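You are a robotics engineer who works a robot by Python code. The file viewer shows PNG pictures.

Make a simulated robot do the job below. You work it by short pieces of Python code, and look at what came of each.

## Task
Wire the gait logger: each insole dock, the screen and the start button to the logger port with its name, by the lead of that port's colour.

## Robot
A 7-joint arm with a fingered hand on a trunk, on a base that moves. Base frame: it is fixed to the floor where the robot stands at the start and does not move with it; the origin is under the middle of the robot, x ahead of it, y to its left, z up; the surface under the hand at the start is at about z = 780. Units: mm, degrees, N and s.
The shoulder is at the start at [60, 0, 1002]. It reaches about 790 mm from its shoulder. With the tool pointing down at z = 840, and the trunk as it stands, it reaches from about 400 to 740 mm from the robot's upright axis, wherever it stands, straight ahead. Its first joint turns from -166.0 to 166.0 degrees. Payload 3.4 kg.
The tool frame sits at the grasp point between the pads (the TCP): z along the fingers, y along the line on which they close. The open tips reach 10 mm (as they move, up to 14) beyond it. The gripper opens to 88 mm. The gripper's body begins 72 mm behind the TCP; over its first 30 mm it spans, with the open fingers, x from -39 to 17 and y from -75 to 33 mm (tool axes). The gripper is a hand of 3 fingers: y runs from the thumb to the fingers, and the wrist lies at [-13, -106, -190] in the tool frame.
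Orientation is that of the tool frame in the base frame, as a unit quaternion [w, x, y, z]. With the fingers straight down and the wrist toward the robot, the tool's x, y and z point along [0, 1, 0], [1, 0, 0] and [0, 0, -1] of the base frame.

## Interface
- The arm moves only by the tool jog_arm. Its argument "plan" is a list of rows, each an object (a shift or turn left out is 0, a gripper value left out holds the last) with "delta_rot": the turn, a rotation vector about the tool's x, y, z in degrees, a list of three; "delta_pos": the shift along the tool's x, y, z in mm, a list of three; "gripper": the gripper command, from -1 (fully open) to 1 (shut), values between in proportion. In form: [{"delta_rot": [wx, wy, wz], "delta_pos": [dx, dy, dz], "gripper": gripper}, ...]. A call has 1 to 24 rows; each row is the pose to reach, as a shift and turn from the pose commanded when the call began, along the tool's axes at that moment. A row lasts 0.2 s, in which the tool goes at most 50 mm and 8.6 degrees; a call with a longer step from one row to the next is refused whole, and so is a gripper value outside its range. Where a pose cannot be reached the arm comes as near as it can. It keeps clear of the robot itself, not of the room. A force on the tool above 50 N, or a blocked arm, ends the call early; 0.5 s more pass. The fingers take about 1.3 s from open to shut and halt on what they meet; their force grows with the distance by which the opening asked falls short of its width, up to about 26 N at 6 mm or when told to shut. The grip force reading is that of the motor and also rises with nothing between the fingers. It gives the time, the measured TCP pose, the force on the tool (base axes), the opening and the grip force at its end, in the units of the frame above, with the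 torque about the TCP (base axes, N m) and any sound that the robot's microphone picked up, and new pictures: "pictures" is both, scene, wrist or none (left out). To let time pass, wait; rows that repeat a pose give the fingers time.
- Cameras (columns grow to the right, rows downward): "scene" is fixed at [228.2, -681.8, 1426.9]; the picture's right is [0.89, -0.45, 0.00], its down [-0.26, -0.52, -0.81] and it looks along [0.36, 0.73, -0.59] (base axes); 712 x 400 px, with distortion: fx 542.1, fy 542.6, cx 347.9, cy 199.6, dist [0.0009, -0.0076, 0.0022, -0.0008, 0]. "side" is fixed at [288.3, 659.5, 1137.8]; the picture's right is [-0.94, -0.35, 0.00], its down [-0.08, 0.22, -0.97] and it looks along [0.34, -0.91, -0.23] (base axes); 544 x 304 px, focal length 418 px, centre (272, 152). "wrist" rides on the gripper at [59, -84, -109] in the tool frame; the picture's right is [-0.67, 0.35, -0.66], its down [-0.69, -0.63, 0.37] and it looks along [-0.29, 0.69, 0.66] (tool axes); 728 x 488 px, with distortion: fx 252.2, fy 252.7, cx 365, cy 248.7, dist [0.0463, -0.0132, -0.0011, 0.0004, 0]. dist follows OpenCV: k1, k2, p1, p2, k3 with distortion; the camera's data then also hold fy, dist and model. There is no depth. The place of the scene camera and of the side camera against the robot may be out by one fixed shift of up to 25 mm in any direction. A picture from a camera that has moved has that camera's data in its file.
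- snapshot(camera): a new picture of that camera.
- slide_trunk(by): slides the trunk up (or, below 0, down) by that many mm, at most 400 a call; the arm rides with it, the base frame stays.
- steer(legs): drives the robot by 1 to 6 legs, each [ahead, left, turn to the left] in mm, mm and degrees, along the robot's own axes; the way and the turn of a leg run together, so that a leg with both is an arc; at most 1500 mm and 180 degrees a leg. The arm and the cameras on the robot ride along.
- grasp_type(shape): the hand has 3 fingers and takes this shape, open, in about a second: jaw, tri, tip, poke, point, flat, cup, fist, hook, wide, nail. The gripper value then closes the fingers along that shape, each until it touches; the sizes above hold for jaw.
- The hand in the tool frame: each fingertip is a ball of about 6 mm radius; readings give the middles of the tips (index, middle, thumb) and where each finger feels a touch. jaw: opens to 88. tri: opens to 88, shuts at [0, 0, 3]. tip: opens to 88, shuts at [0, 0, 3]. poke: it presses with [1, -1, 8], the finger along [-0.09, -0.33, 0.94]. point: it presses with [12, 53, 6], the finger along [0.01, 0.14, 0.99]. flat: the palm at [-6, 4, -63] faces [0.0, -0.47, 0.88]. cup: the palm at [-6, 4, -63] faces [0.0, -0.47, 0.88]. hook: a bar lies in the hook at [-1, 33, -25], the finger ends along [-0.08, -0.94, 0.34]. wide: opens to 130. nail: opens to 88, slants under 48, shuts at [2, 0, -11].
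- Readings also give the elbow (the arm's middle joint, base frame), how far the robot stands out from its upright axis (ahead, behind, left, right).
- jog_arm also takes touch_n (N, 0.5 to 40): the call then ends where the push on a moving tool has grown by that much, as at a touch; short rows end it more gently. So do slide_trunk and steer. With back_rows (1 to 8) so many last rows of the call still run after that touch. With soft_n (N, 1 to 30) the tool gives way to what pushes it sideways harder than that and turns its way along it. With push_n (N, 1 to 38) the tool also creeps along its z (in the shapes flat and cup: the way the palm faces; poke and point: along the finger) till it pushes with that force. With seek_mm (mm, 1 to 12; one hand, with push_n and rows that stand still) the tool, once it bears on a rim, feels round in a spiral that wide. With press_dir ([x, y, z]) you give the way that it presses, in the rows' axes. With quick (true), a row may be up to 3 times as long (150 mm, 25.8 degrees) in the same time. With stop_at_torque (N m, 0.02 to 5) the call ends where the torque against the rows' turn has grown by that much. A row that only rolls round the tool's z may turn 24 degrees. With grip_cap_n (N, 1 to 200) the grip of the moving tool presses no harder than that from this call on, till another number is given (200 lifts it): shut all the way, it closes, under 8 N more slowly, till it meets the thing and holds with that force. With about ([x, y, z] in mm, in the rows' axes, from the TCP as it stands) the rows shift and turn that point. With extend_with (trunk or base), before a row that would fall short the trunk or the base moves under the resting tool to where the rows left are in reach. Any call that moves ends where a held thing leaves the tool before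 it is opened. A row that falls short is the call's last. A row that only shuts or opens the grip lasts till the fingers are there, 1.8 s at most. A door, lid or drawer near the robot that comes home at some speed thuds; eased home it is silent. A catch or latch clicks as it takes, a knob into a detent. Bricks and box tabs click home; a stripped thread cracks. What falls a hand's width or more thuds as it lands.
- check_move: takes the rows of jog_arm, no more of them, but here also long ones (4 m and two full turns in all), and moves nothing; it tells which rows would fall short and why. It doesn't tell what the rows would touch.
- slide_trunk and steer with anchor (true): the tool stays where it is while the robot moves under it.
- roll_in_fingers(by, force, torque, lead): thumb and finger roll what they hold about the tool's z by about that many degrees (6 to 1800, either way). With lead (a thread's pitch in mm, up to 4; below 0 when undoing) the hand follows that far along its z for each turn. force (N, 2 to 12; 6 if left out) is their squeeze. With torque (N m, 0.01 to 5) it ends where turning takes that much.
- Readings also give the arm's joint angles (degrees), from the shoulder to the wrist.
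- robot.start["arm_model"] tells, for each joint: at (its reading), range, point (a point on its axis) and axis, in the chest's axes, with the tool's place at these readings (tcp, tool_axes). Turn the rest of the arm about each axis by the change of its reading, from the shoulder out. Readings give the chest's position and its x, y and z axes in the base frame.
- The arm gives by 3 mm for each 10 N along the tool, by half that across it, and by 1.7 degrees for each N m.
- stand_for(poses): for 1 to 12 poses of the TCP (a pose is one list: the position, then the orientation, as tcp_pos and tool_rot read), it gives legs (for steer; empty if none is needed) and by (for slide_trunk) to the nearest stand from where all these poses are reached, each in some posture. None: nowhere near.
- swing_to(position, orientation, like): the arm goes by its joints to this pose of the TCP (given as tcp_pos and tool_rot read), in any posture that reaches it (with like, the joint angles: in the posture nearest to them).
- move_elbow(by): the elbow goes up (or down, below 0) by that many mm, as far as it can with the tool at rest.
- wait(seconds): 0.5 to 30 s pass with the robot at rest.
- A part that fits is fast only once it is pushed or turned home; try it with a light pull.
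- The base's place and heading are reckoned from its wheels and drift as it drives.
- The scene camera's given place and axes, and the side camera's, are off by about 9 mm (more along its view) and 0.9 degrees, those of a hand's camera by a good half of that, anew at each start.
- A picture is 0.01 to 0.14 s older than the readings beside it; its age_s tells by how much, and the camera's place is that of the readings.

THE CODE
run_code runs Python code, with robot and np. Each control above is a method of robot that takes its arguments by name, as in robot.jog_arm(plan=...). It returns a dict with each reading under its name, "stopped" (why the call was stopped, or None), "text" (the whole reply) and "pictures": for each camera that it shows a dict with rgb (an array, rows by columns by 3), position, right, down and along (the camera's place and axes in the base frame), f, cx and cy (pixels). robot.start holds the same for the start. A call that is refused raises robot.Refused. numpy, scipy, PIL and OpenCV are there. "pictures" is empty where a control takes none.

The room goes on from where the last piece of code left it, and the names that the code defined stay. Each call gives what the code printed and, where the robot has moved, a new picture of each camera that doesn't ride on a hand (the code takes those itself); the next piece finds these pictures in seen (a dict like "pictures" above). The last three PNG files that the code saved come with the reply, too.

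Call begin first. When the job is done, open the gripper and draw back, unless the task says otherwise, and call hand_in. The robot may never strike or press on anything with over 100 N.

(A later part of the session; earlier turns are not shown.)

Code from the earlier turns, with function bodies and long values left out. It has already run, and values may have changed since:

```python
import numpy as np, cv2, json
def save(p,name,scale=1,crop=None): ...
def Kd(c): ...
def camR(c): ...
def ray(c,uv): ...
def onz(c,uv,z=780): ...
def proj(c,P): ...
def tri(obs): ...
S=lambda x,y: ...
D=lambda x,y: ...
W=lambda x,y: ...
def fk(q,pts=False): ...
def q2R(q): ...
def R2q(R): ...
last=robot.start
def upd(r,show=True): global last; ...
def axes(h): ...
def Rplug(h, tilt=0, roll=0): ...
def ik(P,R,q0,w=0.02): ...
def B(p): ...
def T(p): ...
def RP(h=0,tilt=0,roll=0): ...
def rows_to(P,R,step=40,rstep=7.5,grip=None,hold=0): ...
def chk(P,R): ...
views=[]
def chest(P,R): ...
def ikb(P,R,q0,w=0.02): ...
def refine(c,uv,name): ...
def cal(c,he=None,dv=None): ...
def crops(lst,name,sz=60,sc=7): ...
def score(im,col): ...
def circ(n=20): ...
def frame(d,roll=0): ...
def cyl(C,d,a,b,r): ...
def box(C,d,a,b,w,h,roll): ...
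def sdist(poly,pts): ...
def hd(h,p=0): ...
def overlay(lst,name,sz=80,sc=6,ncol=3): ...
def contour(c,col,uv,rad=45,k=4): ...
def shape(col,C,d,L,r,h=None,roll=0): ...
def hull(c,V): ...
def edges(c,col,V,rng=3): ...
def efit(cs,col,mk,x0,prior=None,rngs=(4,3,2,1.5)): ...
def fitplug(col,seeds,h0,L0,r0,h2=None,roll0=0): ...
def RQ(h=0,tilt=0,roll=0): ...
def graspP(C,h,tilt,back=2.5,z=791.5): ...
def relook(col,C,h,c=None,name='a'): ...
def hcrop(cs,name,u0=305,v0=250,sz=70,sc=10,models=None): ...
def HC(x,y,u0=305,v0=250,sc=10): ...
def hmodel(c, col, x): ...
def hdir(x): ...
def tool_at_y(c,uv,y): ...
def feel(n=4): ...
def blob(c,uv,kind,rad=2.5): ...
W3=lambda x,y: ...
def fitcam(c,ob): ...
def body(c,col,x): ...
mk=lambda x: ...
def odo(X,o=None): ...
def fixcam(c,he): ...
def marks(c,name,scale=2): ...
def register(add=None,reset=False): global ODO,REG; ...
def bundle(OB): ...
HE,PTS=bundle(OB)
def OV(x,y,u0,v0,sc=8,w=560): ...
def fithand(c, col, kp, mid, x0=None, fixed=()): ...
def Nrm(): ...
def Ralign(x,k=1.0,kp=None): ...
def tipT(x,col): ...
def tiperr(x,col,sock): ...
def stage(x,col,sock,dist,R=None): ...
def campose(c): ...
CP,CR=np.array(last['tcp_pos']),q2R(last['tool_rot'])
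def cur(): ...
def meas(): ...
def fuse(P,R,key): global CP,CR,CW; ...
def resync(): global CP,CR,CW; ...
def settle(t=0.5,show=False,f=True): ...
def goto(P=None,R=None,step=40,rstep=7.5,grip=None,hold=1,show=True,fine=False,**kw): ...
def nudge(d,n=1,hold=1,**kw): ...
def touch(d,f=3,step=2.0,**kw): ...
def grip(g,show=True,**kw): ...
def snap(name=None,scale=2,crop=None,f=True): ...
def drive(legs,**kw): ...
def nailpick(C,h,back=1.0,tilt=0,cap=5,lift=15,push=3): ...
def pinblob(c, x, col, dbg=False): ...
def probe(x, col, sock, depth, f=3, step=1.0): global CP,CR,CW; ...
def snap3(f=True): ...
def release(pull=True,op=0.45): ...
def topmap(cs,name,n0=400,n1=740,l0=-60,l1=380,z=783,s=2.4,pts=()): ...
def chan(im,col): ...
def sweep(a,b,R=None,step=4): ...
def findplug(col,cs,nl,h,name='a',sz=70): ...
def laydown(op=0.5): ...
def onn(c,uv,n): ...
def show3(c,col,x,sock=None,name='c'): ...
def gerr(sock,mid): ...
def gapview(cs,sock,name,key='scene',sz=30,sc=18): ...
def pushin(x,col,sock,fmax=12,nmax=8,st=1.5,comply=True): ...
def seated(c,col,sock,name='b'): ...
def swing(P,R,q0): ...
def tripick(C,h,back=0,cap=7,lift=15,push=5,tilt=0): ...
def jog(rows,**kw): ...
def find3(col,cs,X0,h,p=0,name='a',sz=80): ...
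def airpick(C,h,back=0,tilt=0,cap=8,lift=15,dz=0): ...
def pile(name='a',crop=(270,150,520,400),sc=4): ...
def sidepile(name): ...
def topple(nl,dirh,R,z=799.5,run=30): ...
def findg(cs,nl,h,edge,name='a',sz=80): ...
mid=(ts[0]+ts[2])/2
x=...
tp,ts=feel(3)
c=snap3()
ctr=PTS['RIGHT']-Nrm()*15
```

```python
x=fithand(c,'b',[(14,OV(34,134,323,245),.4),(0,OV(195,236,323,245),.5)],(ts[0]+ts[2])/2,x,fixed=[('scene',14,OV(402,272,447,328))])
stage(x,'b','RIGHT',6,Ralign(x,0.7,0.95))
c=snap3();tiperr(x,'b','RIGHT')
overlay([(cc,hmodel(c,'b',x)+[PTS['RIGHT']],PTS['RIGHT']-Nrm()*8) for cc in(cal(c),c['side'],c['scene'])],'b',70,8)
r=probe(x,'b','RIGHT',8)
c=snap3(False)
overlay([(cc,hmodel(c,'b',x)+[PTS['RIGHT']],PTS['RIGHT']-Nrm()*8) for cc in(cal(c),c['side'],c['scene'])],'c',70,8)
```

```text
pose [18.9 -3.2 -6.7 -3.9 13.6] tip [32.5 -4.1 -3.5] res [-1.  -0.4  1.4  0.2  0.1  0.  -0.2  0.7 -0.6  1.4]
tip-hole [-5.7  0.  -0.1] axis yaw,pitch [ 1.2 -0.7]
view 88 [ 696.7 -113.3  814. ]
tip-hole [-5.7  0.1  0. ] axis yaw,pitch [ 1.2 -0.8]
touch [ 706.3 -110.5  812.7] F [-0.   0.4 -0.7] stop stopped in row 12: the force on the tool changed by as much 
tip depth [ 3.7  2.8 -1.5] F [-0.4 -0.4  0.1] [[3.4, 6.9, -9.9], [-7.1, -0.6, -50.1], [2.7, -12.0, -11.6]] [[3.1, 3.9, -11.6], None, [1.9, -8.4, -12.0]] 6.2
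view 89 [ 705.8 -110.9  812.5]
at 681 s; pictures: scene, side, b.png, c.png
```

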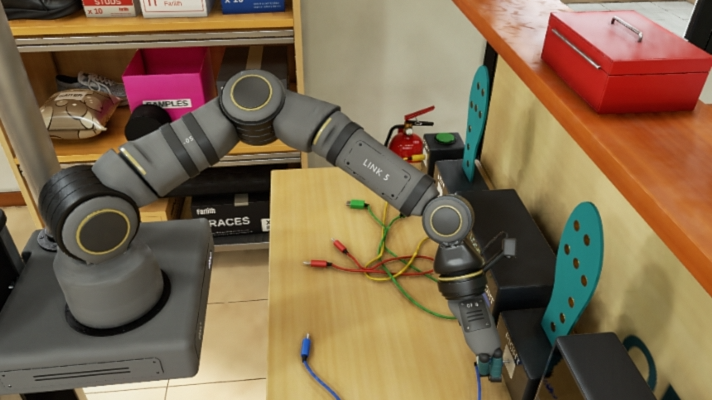

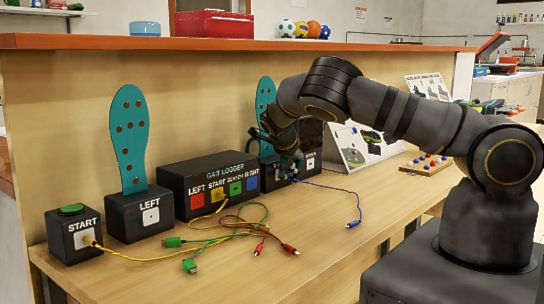

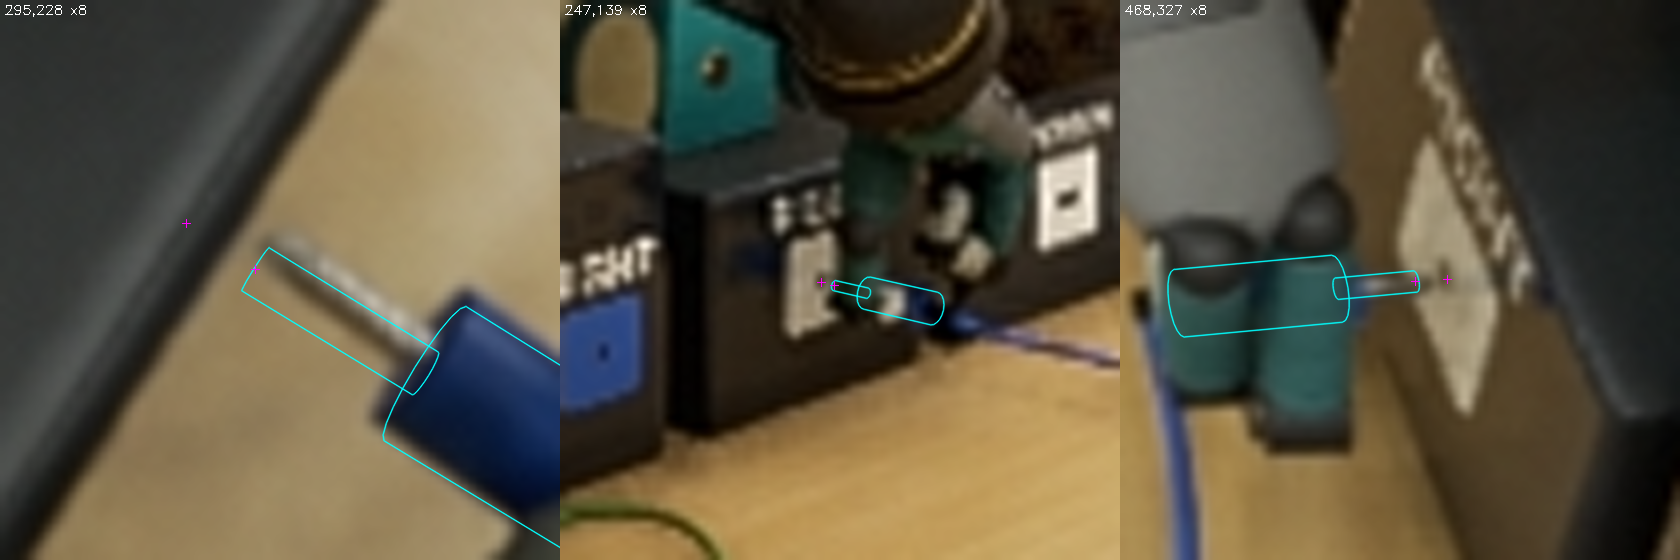

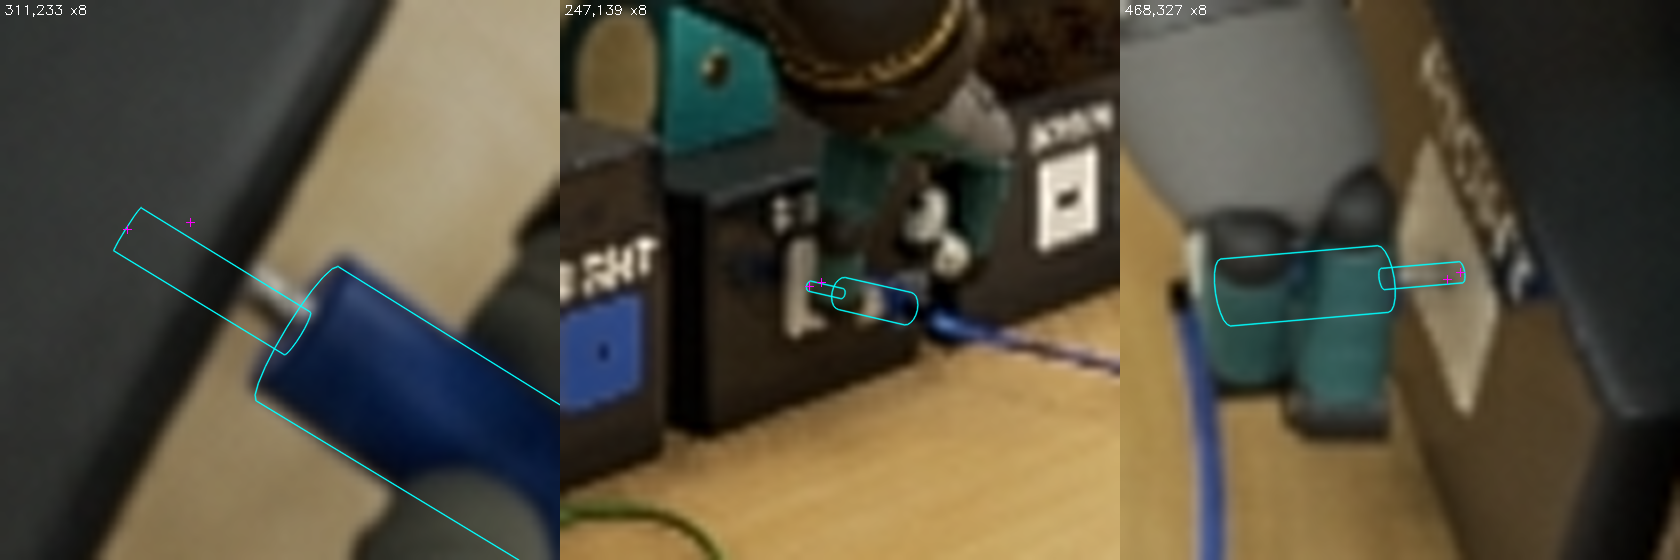

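```python
overlay([(views[i]['scene'],[],PTS['RIGHT']-Nrm()*5) for i in (87,88,89)],'a',28,20)
overlay([(cal(views[i]),[],views[i]['P']+views[i]['R']@[12,-2,-8]) for i in (87,88,89)],'b',70,8)
print(last['text'])
print(T(CP),T(meas()[0]))
```

```text
time_s: 681.4
tcp_pos: [620.9, -354.0, 812.6]
tool_rot: [0.018, 0.973, -0.203, 0.108]
ft_force: [0.2, -0.3, 0.3]
mean force: [-0.45, 0.15, -0.69]
torque: [-0.01, 0.01, 0.0]
gripper_width: 6.3
finger_force: 5.9
shape: nail
fingertips: [[3.4, 6.9, -9.9], [-7.1, -0.6, -50.1], [2.7, -12.0, -11.6]]
touch: [[3.0, 4.3, -10.7], -, [2.0, -7.5, -12.6]]
joint angles: [-33.0, 67.4, -64.0, 82.5, 28.4, 42.6, 78.1]
elbow: [435.4, 2.1, 1091.3]
trunk travel left (down, up): [-477.0, 113.0]
robot x, y, heading: [134.2, -3.5, -20.7]
stands out: [634.0, 277.0, 269.0, 277.0]
chest position: [135.1, 2.1, 1002.9]
chest axes: [[0.9364, -0.3509, 0.0], [0.3509, 0.9364, -0.0006], [0.0003, 0.0006, 1.0]]
[ 706.3 -113.3  814. ] [ 706.1 -110.4  812.6]
at 681 s; pictures: a.png, b.png
```

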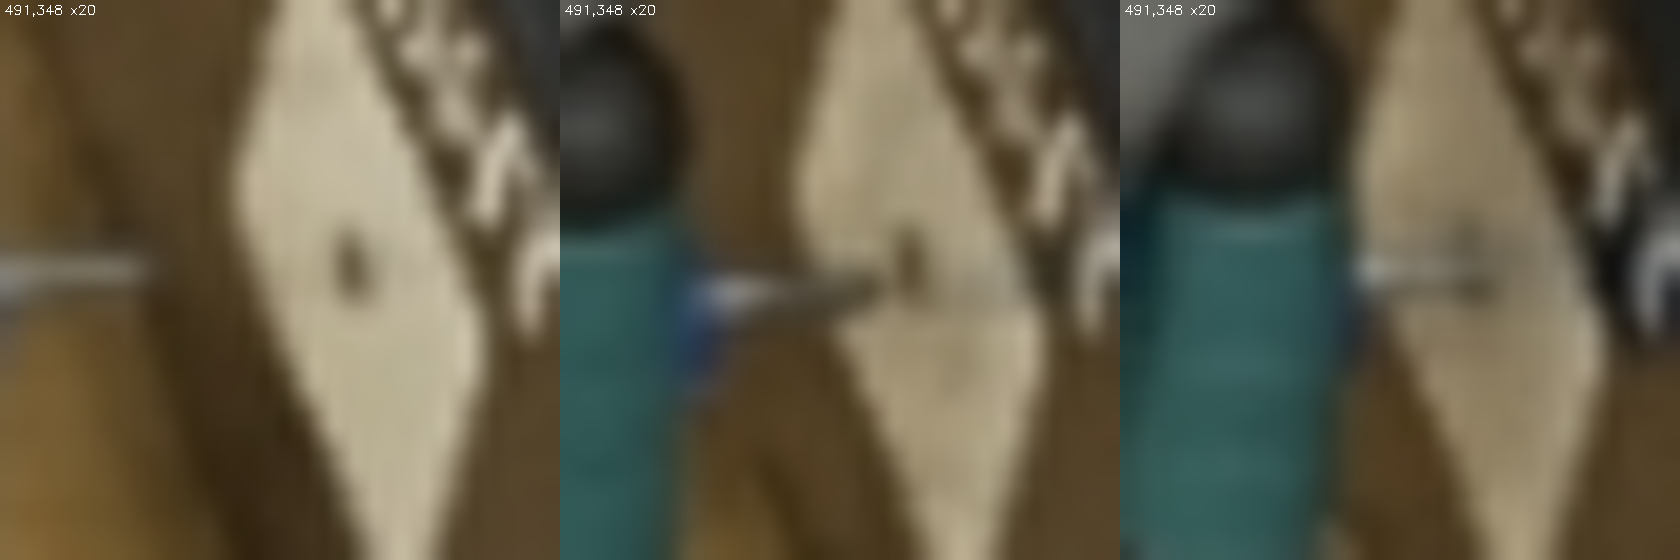

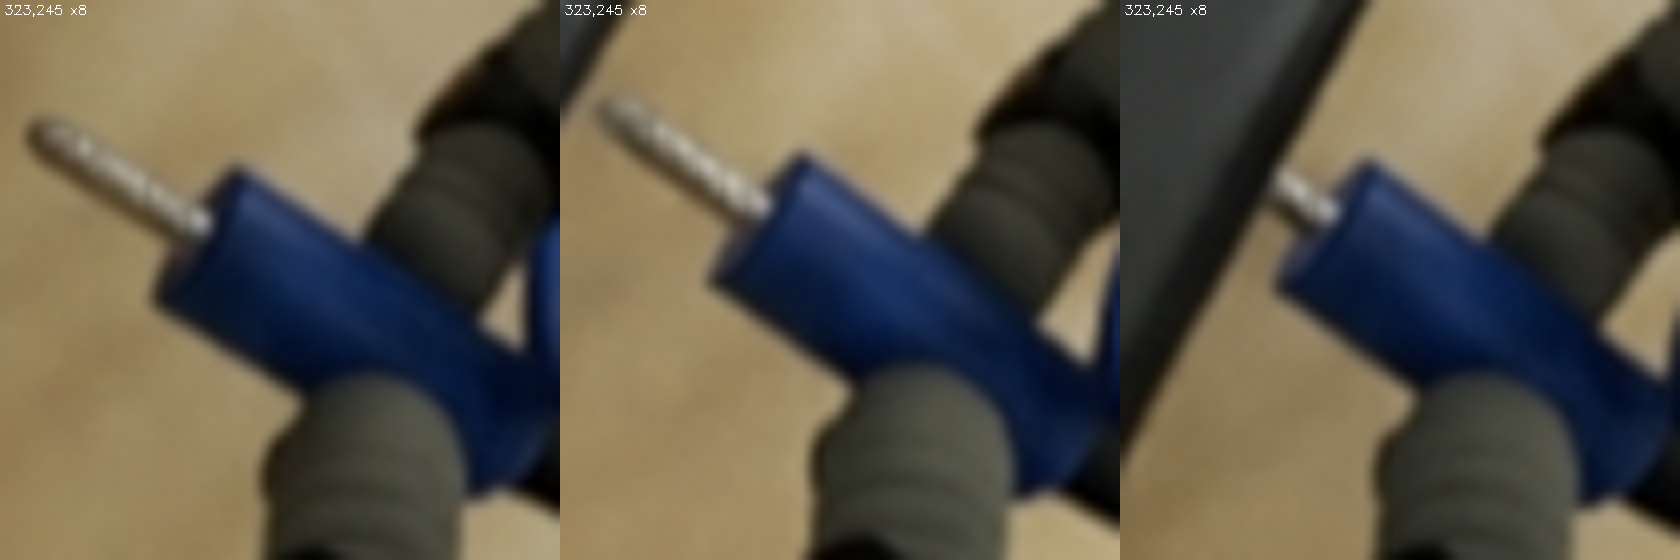

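```python
resync();tp,ts=feel(4);mid=(ts[0]+ts[2])/2
e=gerr('RIGHT',mid)
nudge([0.5,-e[1]*0.7,-e[2]*0.7],2,1);settle();print(T(last['mean force']));e=gerr('RIGHT',mid)
grip(1,grip_cap_n=20)
ok=pushin(x,'b','RIGHT',10,9,1.4);print(ok)
c=snap3(False)
overlay([(cc,hmodel(c,'b',x)+[PTS['RIGHT']],PTS['RIGHT']-Nrm()*8) for cc in(cal(c),c['side'],c['scene'])],'c',70,8)
```

```text
tips [[3.4, 6.9, -9.9], [-7.1, -0.6, -50.1], [2.7, -12.0, -11.6]] touch [[3.1, 4.1, -11.0], [nan, nan, nan], [2.0, -7.9, -11.8]] w 6.3 gf 5.8
grasp-axis [-27.3   2.1  -0.3]
[-0.   0.3 -0.1]
grasp-axis [-27.5   0.2   0.4]
grip 5.9 9.0 None
depth [ 3.2 -0.3  0.4] cmd 4.9 F [-1.1  0.1 -0.3] Tq [-0.01, 0.02, 0.0] [3.4, 6.9, -9.9] [1.0, -10.9, -12.4] 5.9 8.7
depth [ 7.4 -0.4 -2.3] cmd 6.3 F [-3.3 -1.2 -0.5] Tq [-0.0, -0.04, -0.01] [3.8, 7.2, -10.5] [1.6, -10.6, -12.4] 5.6 20.0
depth [ 6.7 -1.3 -0. ] cmd 7.7 F [-2.5  0.3  0.1] Tq [0.03, -0.02, 0.01] [3.8, 7.2, -10.5] [1.6, -10.6, -12.4] 5.6 20.1
depth [ 6.7 -0.2  0. ] cmd 9.1 F [-3.9 -0.1  0.3] Tq [-0.02, -0.01, -0.01] [3.8, 7.2, -10.5] [1.6, -10.6, -12.4] 5.6 20.3
depth [ 6.9 -0.3 -0.2] cmd 10.5 F [-5.5  1.5 -0.6] Tq [0.0, -0.06, 0.02] [3.8, 7.2, -10.5] [1.6, -10.6, -12.4] 5.6 19.3
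depth [ 8.8 -1.8  0.3] cmd 11.9 F [-7.3  0.7  0.1] Tq [-0.05, -0.09, 0.01] [3.8, 7.2, -10.5] [1.6, -10.6, -12.4] 5.6 20.7
depth [ 9.  -0.1  0.3] cmd 13.3 F [-9.7  1.1 -0.1] Tq [-0.01, -0.07, 0.0] [3.8, 7.2, -10.5] [1.6, -10.6, -12.4] 5.8 19.8
depth [10.8  0.9  0. ] cmd 14.7 F [-10.6  -0.2  -0.2] Tq [0.01, -0.15, 0.02] [3.8, 7.2, -10.5] [1.6, -10.6, -12.4] 5.8 20.3
False
view 90 [ 712.8 -113.1  813.6]
at 692 s; pictures: scene, side, c.png
```

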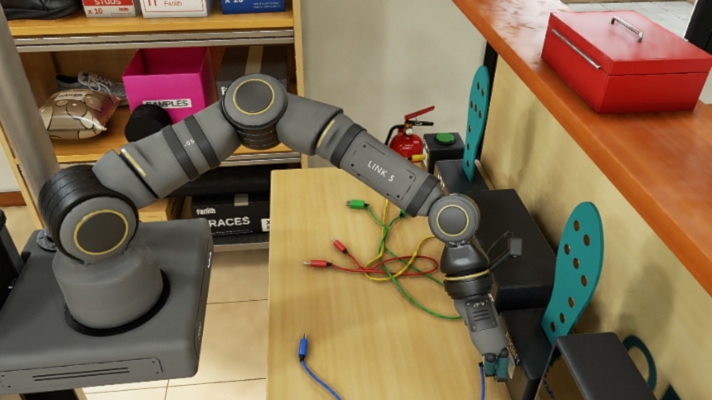

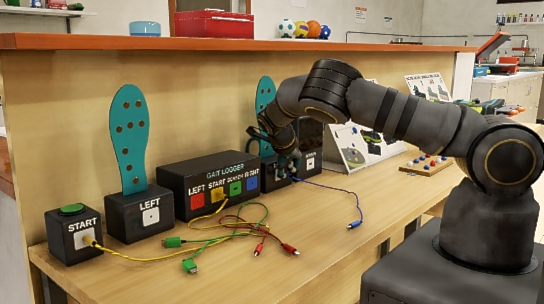

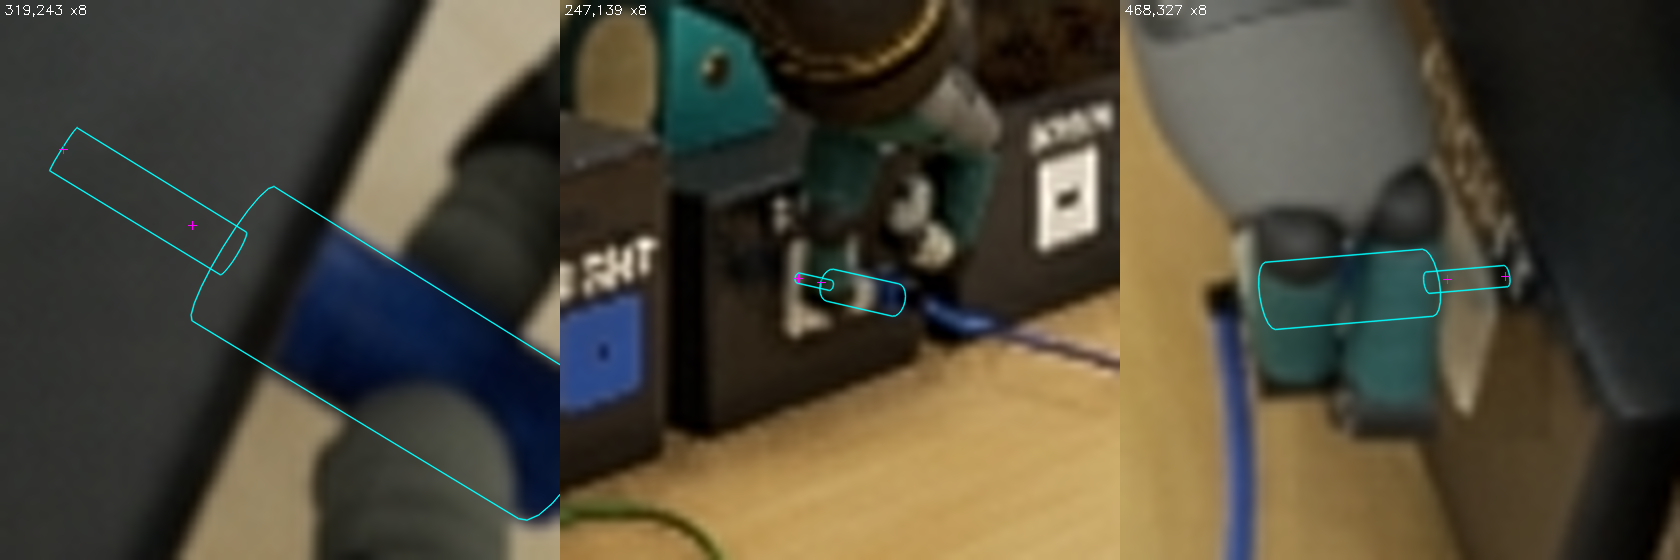

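```python
ok=pushin(x,'b','RIGHT',17,6,1.3);print(ok,last.get('heard'))
c=snap3(False)
overlay([(cc,hmodel(c,'b',x)+[PTS['RIGHT']],PTS['RIGHT']-Nrm()*8) for cc in(cal(c),c['side'],c['scene'])],'c',70,8)
```

```text
depth [11.4  0.7 -0.4] cmd 16.0 F [-12.5   0.9   0. ] Tq [0.02, -0.15, 0.0] [3.8, 7.2, -10.5] [1.6, -10.6, -12.4] 5.9 20.0
depth [11.6 -1.5  0. ] cmd 17.3 F [-14.1   1.2   0.4] Tq [-0.04, -0.18, -0.01] [3.8, 7.2, -10.5] [1.6, -10.6, -12.4] 5.9 20.2
SOUND heard snap
depth [14.7  0.9  0.9] cmd 18.6 F [-13.2   1.9  -0.1] Tq [-0.02, -0.11, -0.02] [3.8, 7.2, -10.5] [1.8, -11.3, -12.4] 5.5 19.9
True snap
view 91 [ 717.2 -112.4  814. ]
at 695 s; pictures: scene, side, c.png
```

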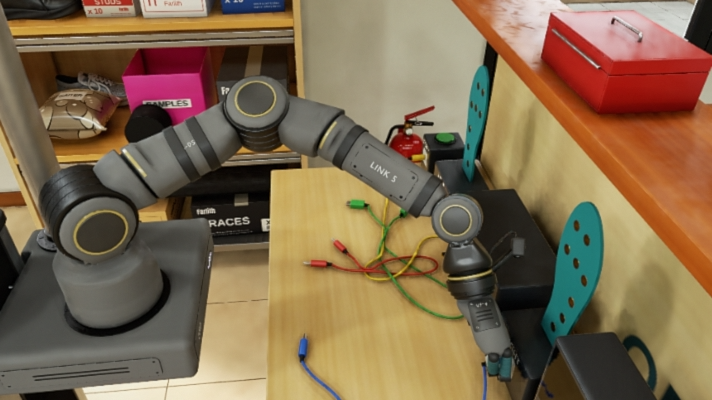

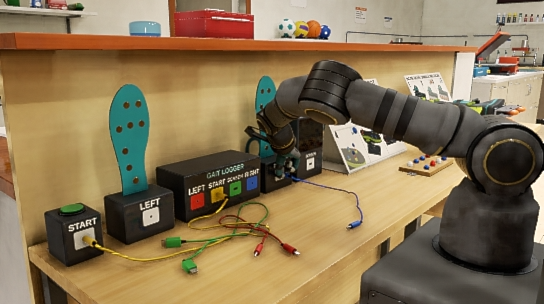

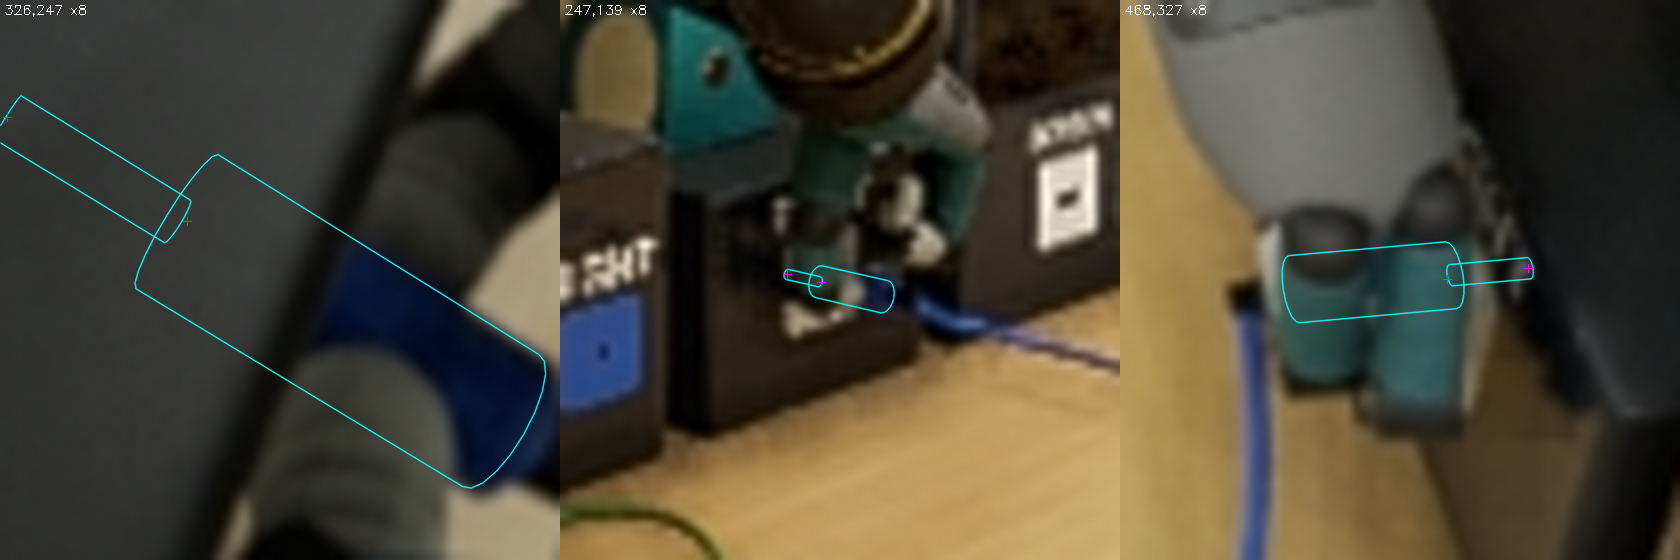

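```python
pushin(x,'b','RIGHT',15,1,1.0)
release()
goto(B([620,-60,880]),RQ(20,12),step=25)
c=snap3();seated(c,'b','RIGHT','b');save(c,'a',2)
```

```text
depth [15.2  1.   0.9] cmd 19.6 F [-12.8   2.1  -0.1] Tq [-0.02, -0.16, 0.01] [3.8, 7.2, -10.5] [1.8, -10.8, -12.0] 5.6 20.1
ease F [-8.6  0.8  0. ] [ 717.  -112.   814.8]
ease F [-3.5  1.  -0.6] [ 717.1 -112.   814.7]
ease F [-1.7  1.  -1.3] [ 716.6 -111.8  814.9]
ease F [ 1.   0.8 -1.1] [ 715.4 -112.7  812.8]
ease F [4.  0.1 0.4] [ 714.8 -112.5  812.4]
grip 25.7 0.1 None
None [-0.2 -0.1 -0.1]
resync [-0.8 -4.2  1.7]
at [620.8 -58.4 879.5] err 1.8 F [-0.1  0.   0.3] w 25.5 q [-58.2, 39.0, -73.6, 117.4, 18.2, 23.7, 57.1]
view 92 [621.3 -58.  878.7]
at 706 s; pictures: scene, side, b.png, a.png
```

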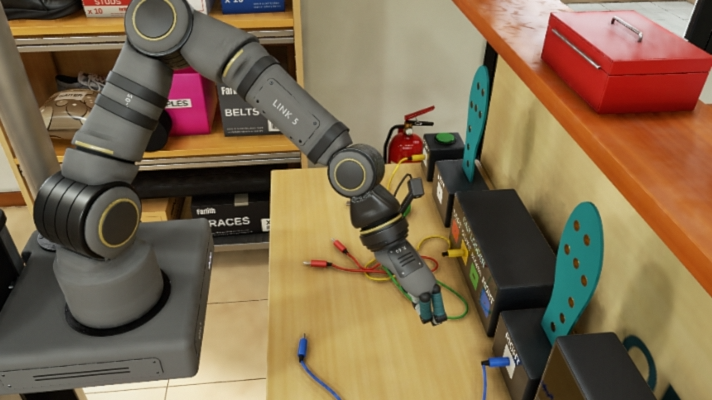

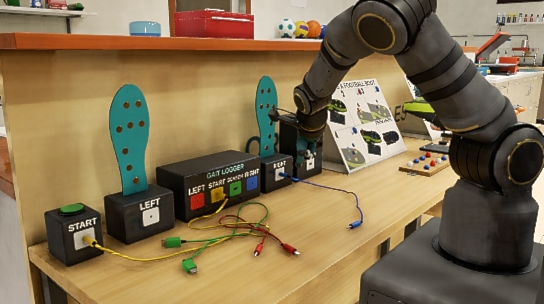

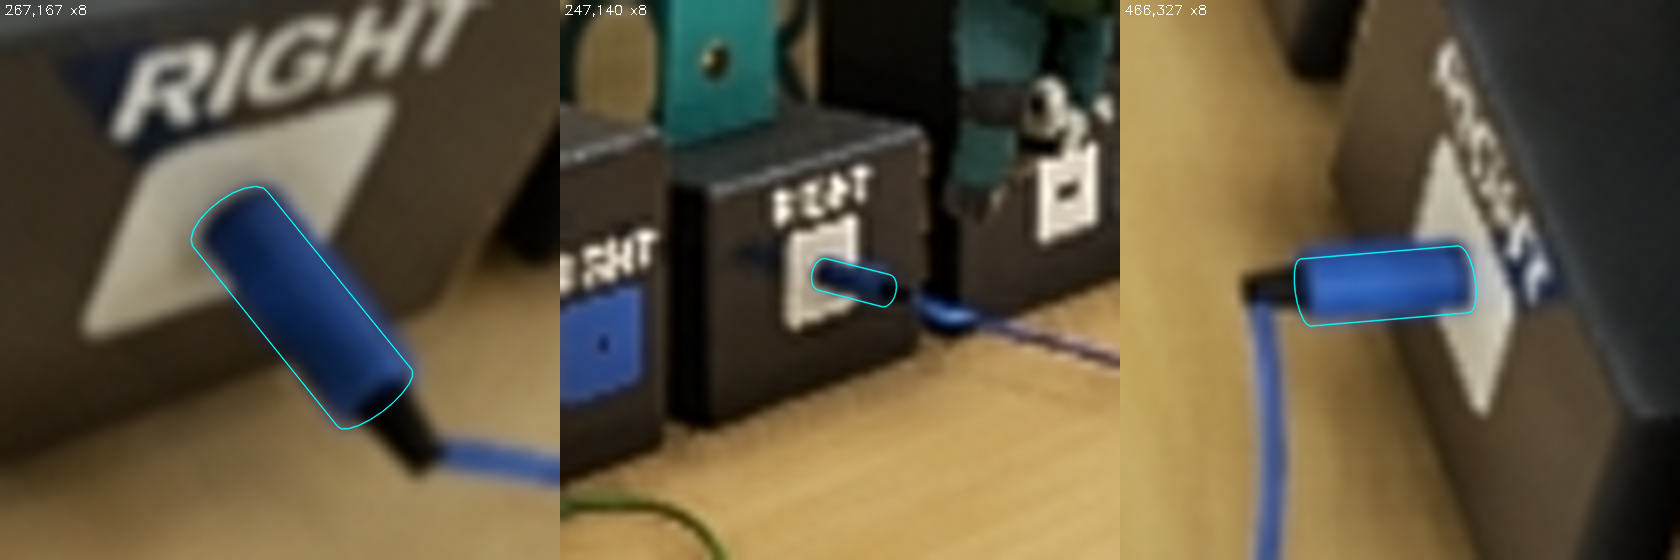

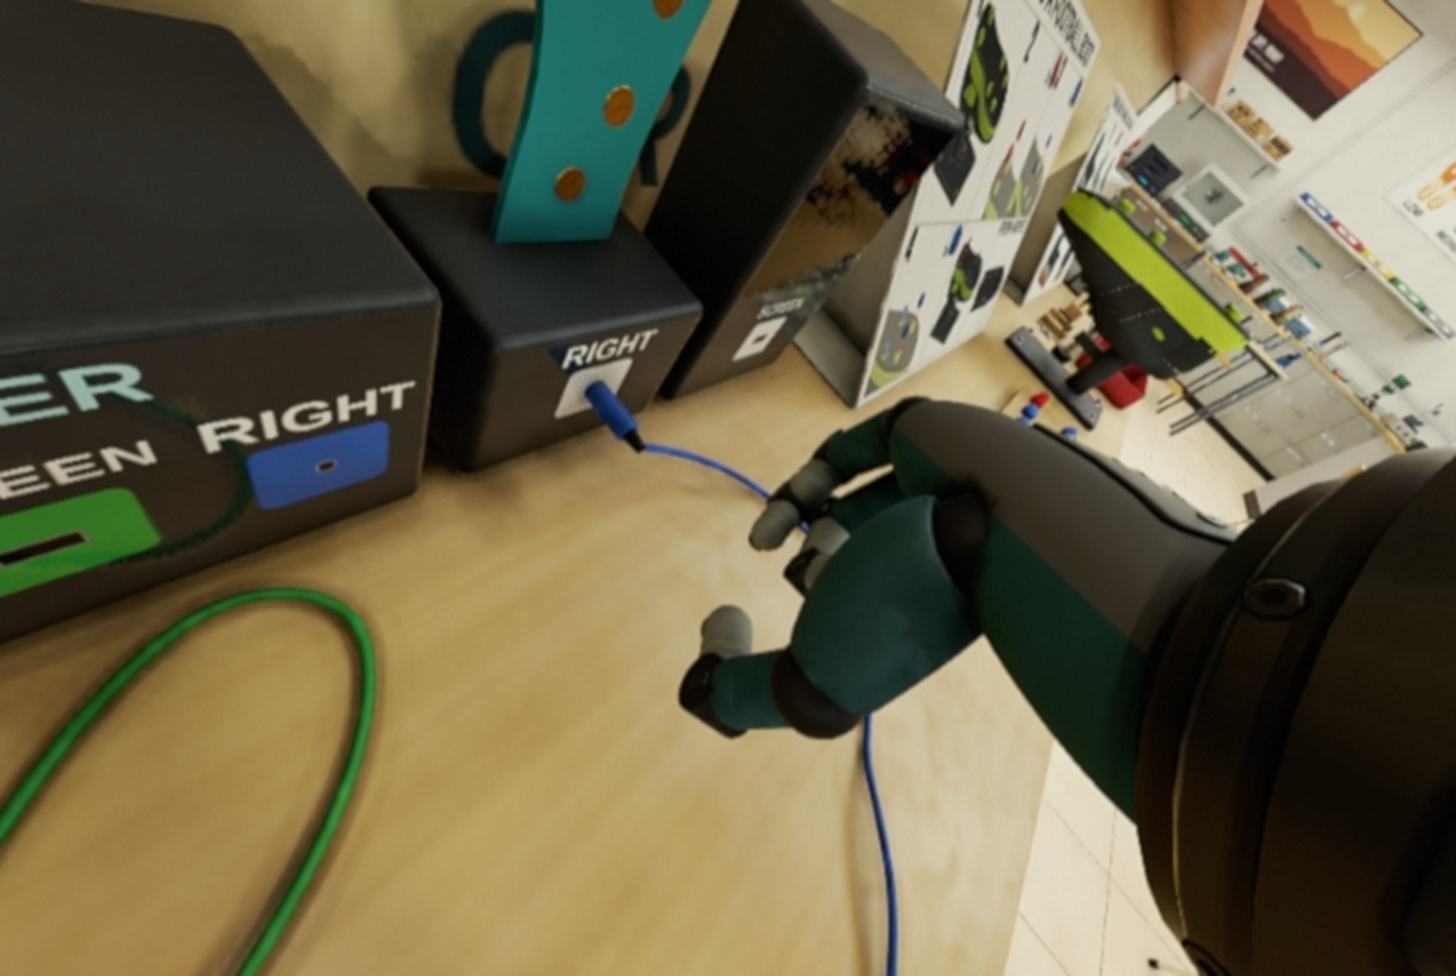

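```python
save(c['scene'],'a',8,(270,310,350,390))
for uv in [(302,341),(301,356)]: print(T(onz(c['scene'],uv,786)))
for n,l,h in [(470,-50,75)]:
    print(chk(B([n,l,800]),RQ(h,12)))
```

```text
[452.1 -17.2 786. ]
[449.8 -44.5 786. ]
would fall short: row 2 (row 2: joint 4 at its end (1 is at the shoulder); short by 53.0 mm and 17.0 degrees; the last pose is in reach with the trunk moved by 100.0 mm; with extend_with the robot looks for a place from which the rows are in reach)
fingertips at the last pose, as now bent (base frame): [[437.0, -224.0, 811.0], [410.0, -223.0, 838.0], [406.0, -202.0, 811.0]]
at 706 s; pictures: scene, side, a.png
```

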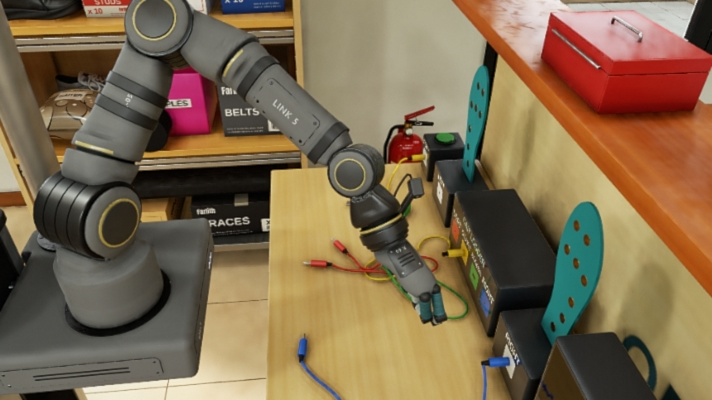

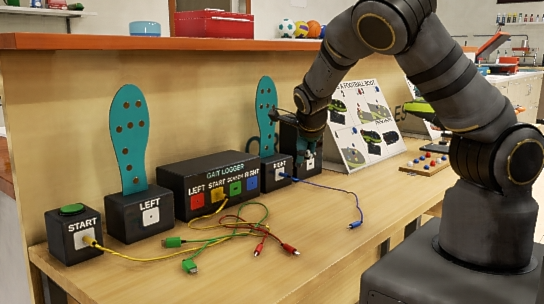

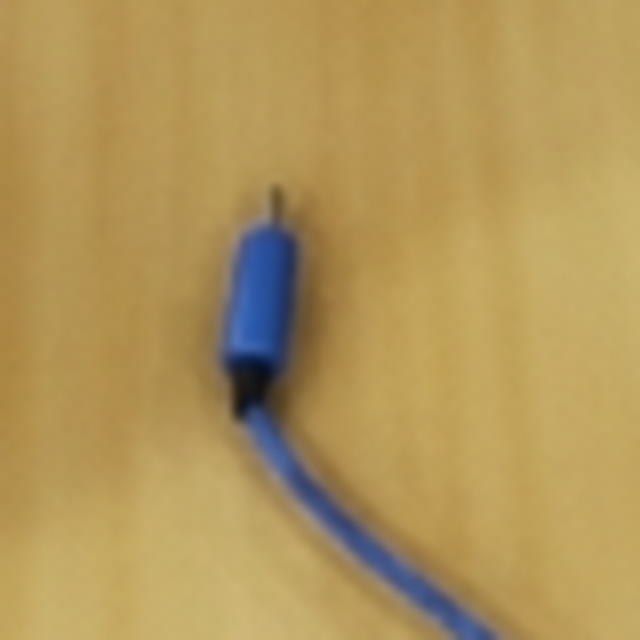

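```python
def trunk(by,**kw):
    r=upd(robot.slide_trunk(by=by,**kw),False);resync();settle();print(r['stopped'],T(last['chest position']),T(cur()[0]));return r
trunk(105)
print(chk(B([451,-34,777]),RQ(85,12)))
print(chk(B([451,-34,777]),RQ(85,6)))
print(chk(B([451,-34,850]),RQ(85,12)))
print(chk(B([480,-60,860]),RQ(70,12)))
```

```text
None [ 124.5   49.2 1110.1] [622.3 -56.7 983.3]
every row is in reach
fingertips at the last pose, as now bent (base frame): [[426.0, -200.0, 789.0], [400.0, -204.0, 815.0], [392.0, -183.0, 789.0]]
every row is in reach
fingertips at the last pose, as now bent (base frame): [[427.0, -199.0, 789.0], [402.0, -200.0, 817.0], [392.0, -182.0, 789.0]]
would fall short: row 2, 3 (row 2: joint 4 at its end (1 is at the shoulder); short by 11.0 mm and 3.0 degrees; the last pose is in reach with the trunk moved by -200.0 mm; with extend_with the robot looks for a place from which the rows are in reach)
fingertips at the last pose, as now bent (base frame): [[426.0, -200.0, 862.0], [400.0, -204.0, 888.0], [392.0, -184.0, 862.0]]
would fall short: row 2 (row 2: joint 4 at its end (1 is at the shoulder); short by 32.0 mm and 8.0 degrees; the last pose is in reach with the trunk moved by -200.0 mm; with extend_with the robot looks for a place from which the rows are in reach)
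fingertips at the last pose, as now bent (base frame): [[441.0, -239.0, 872.0], [415.0, -236.0, 898.0], [412.0, -214.0, 872.0]]
at 708 s; pictures: scene, side
```

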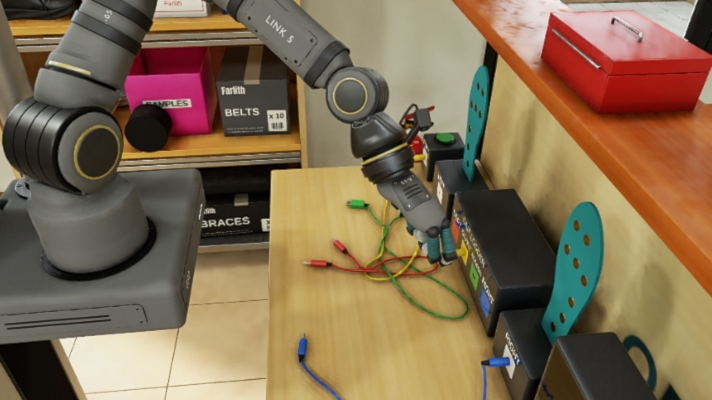

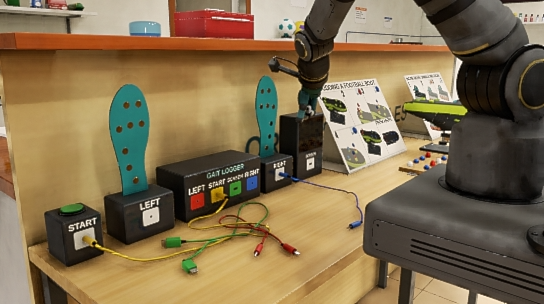

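```python
cs=snap3()
print(tri([(cs['scene'],(200,170)),(cs['side'],(366,205))]) if True else 0)
```

```text
view 93 [621.9 -56.5 983.3]
(array([356.4, 106.1, 943.9]), [0.8, 0.9])
at 709 s; pictures: scene, side
```

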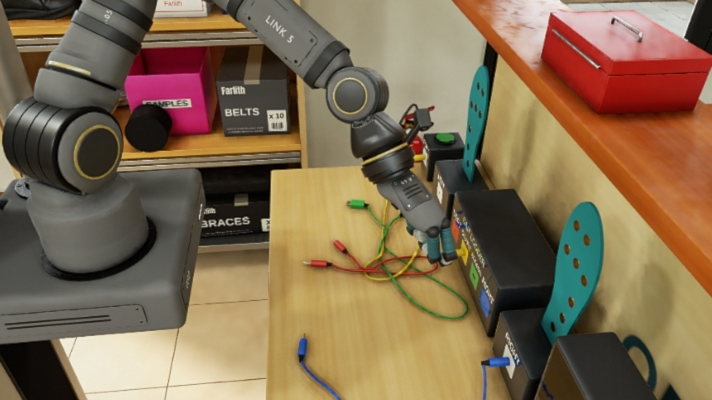

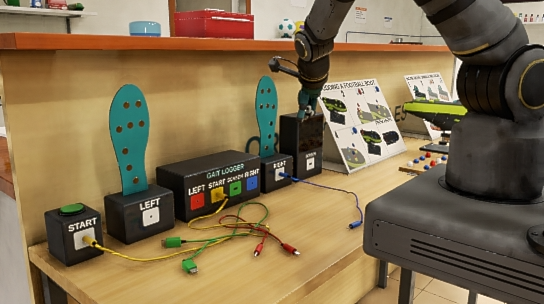

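```python
goto(B([600,-56,985]),RQ(30,12))
trunk(-107)
drive([[-75,0,0]])
print(chk(B([451,-34,777]),RQ(85,12)))
print(chk(B([451,-34,850]),RQ(85,12)))
print(chk(B([490,-70,850]),RQ(70,12)))
```

```text
at [599.8 -56.1 985.9] err 0.9 F [0.1 0.3 0.1] w 25.5 q [-61.5, 28.1, -76.3, 125.5, 14.3, 15.5, 46.5]
None [ 125.    47.6 1005.1] [599.6 -56.8 880.9]
None [60.4, 27.9, -20.2] [  49.    48.7 1004.8] [502.0, 266.0, 269.0, 276.0]
every row is in reach
fingertips at the last pose, as now bent (base frame): [[426.0, -200.0, 788.0], [399.0, -204.0, 815.0], [391.0, -184.0, 788.0]]
every row is in reach
fingertips at the last pose, as now bent (base frame): [[426.0, -200.0, 861.0], [399.0, -204.0, 888.0], [392.0, -184.0, 861.0]]
every row is in reach
fingertips at the last pose, as now bent (base frame): [[446.0, -252.0, 861.0], [420.0, -249.0, 888.0], [418.0, -227.0, 861.0]]
at 714 s; pictures: scene, side
```

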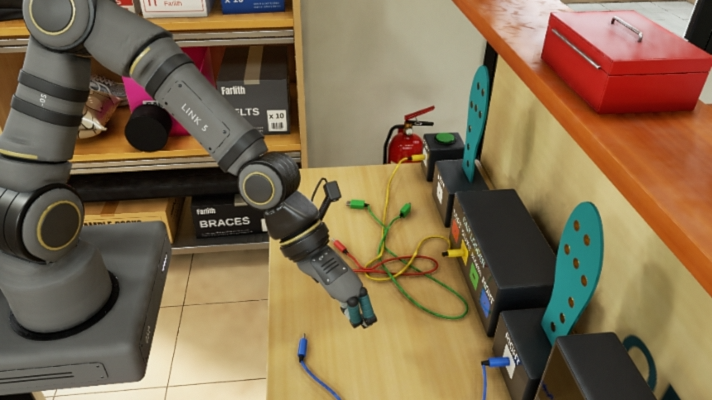

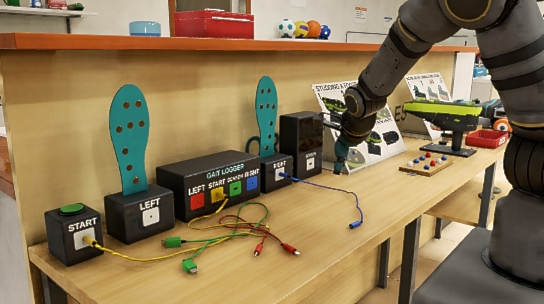

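```python
goto(B([490,-70,850]),RQ(70,12),grip=0.52);c1=snap()
goto(B([455,-60,825]),RQ(85,12));c2=snap('b',2)
def blobc(c,col,near,rad=45):
    # centre of the thick coloured blob (plug body) near a point
    cc=cal(c) if 'raw' in c else c
    u=proj(cc,near)[0];im=c['rgb'].astype(float);R_,G_,B_=im[...,0],im[...,1],im[...,2]
    m={'b':(B_>R_*1.25)&(B_>G_*1.15),'r':(R_>G_*2.2)&(R_>B_*2),'g':(G_>R_*1.5)&(G_>B_*1.4)}[col].astype(np.uint8)
    dt=cv2.distanceTransform(m,cv2.DIST_L2,5);yy,xx=np.mgrid[:m.shape[0],:m.shape[1]];dt[np.hypot(xx-u[0],yy-u[1])>rad]=0
    k=dt>0.62*dt.max();pts=np.c_[xx[k],yy[k]];mu=pts.mean(0);w,v=np.linalg.eigh(np.cov(pts.T));d=v[:,1]
    a,b=onz(cc,mu-d*5,near[2]),onz(cc,mu+d*5,near[2]);dd=T(b-a)
    return T(onz(cc,mu,near[2])),np.degrees(np.arctan2(dd[1],dd[0]))
for cc in (c1,c2): print(blobc(cc,'b',B([451,-30,786])))
```

```text
at [489.4 -70.4 849.6] err 0.9 F [-0.1  0.5 -0.1] w 20.7 q [83.9, 17.6, 59.5, 132.8, 12.7, 2.2, -18.4]
view 94 [489.1 -70.3 849.5]
at [455.  -60.3 825.4] err 0.5 F [0.  0.3 0.4] w 20.7 q [99.7, 30.1, 69.9, 136.5, 1.9, 4.5, -31.7]
view 95 [455.  -60.5 825.3]
(array([451.9, -27.8, 786. ]), np.float64(82.60083601774406))
(array([451.3, -27.7, 786. ]), np.float64(82.2642948938788))
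at 719 s; pictures: scene, side, b.png
```

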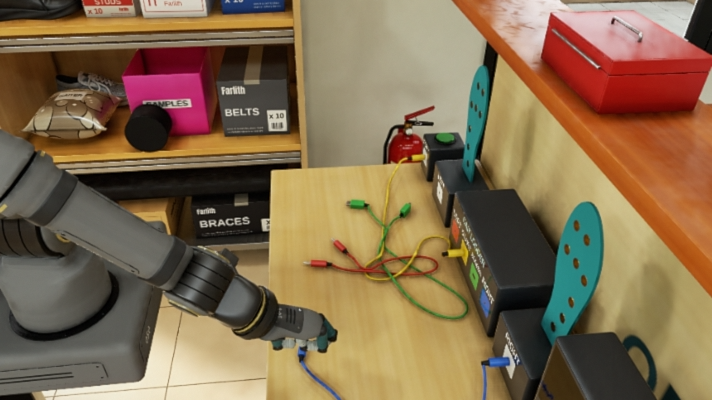

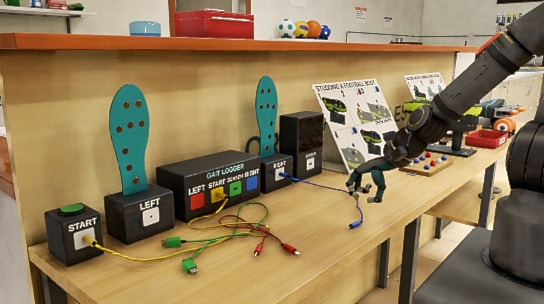

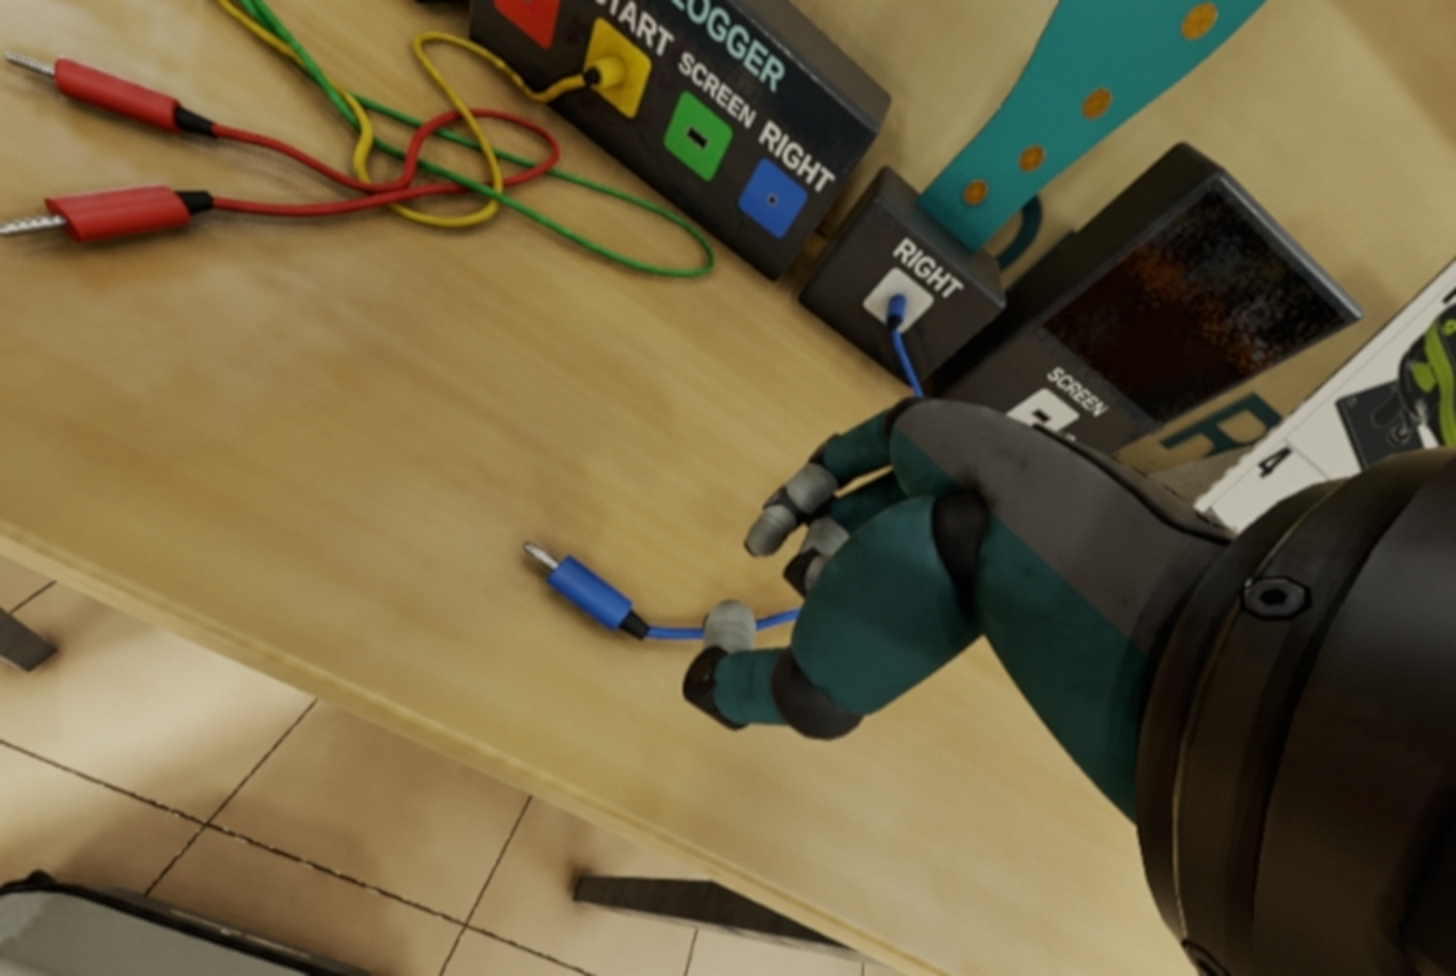

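```python
C,h=findplug('b',[c1,c2],(451.5,-27.8),82.5,'a')
nailpick(C,h,back=4,tilt=12,cap=5,lift=15)
grip(1,grip_cap_n=13)
feel(3)
c=snap('b',2)
```

```text
plug [451.8 -27.5 786.1] 81.7 0.3
at [451.3 -31.6 782.3] err 0.5 F [-0.1 -0.  -0. ] w 20.7 q [84.0, 32.6, 57.1, 140.2, 3.7, -8.5, -29.9]
touch [449.4 -31.1 775.5] F [0.6 0.1 0.5] stop stopped in row 10: the force on the tool changed by as much 
[449.5 -30.6 775.1] [[2.2, 16.6, -11.2], [-7.6, -3.8, -39.3], [2.1, -16.7, -11.6]] [[-2.3, 12.7, -4.8], None, [-1.7, -13.0, -5.1]]
[449.6 -30.7 774.3] [[3.6, 9.3, -11.2], [-6.8, -2.9, -41.6], [1.9, -12.1, -11.9]] [[2.0, 7.3, -9.0], None, [2.2, -7.1, -11.3]] 9.9
at [448.4 -30.2 788.5] err 1.6 F [-0.   0.1  0.1] w 7.1 q [86.2, 31.1, 59.5, 141.2, 3.6, -7.6, -29.0]
[[2.9, 8.9, -9.9], [-6.9, -2.7, -44.7], [1.9, -12.1, -11.9]] [[1.7, 3.9, -9.5], None, [2.1, -6.1, -11.3]]
grip 7.5 6.6 None
tips [[3.0, 7.4, -10.6], [-6.9, -2.3, -48.6], [1.9, -12.1, -11.9]] touch [[2.8, 3.9, -11.4], [nan, nan, nan], [2.3, -7.1, -11.1]] w 7.5 gf 6.0
view 96 [448.5 -30.2 788.5]
at 730 s; pictures: scene, side, a.png, b.png
```

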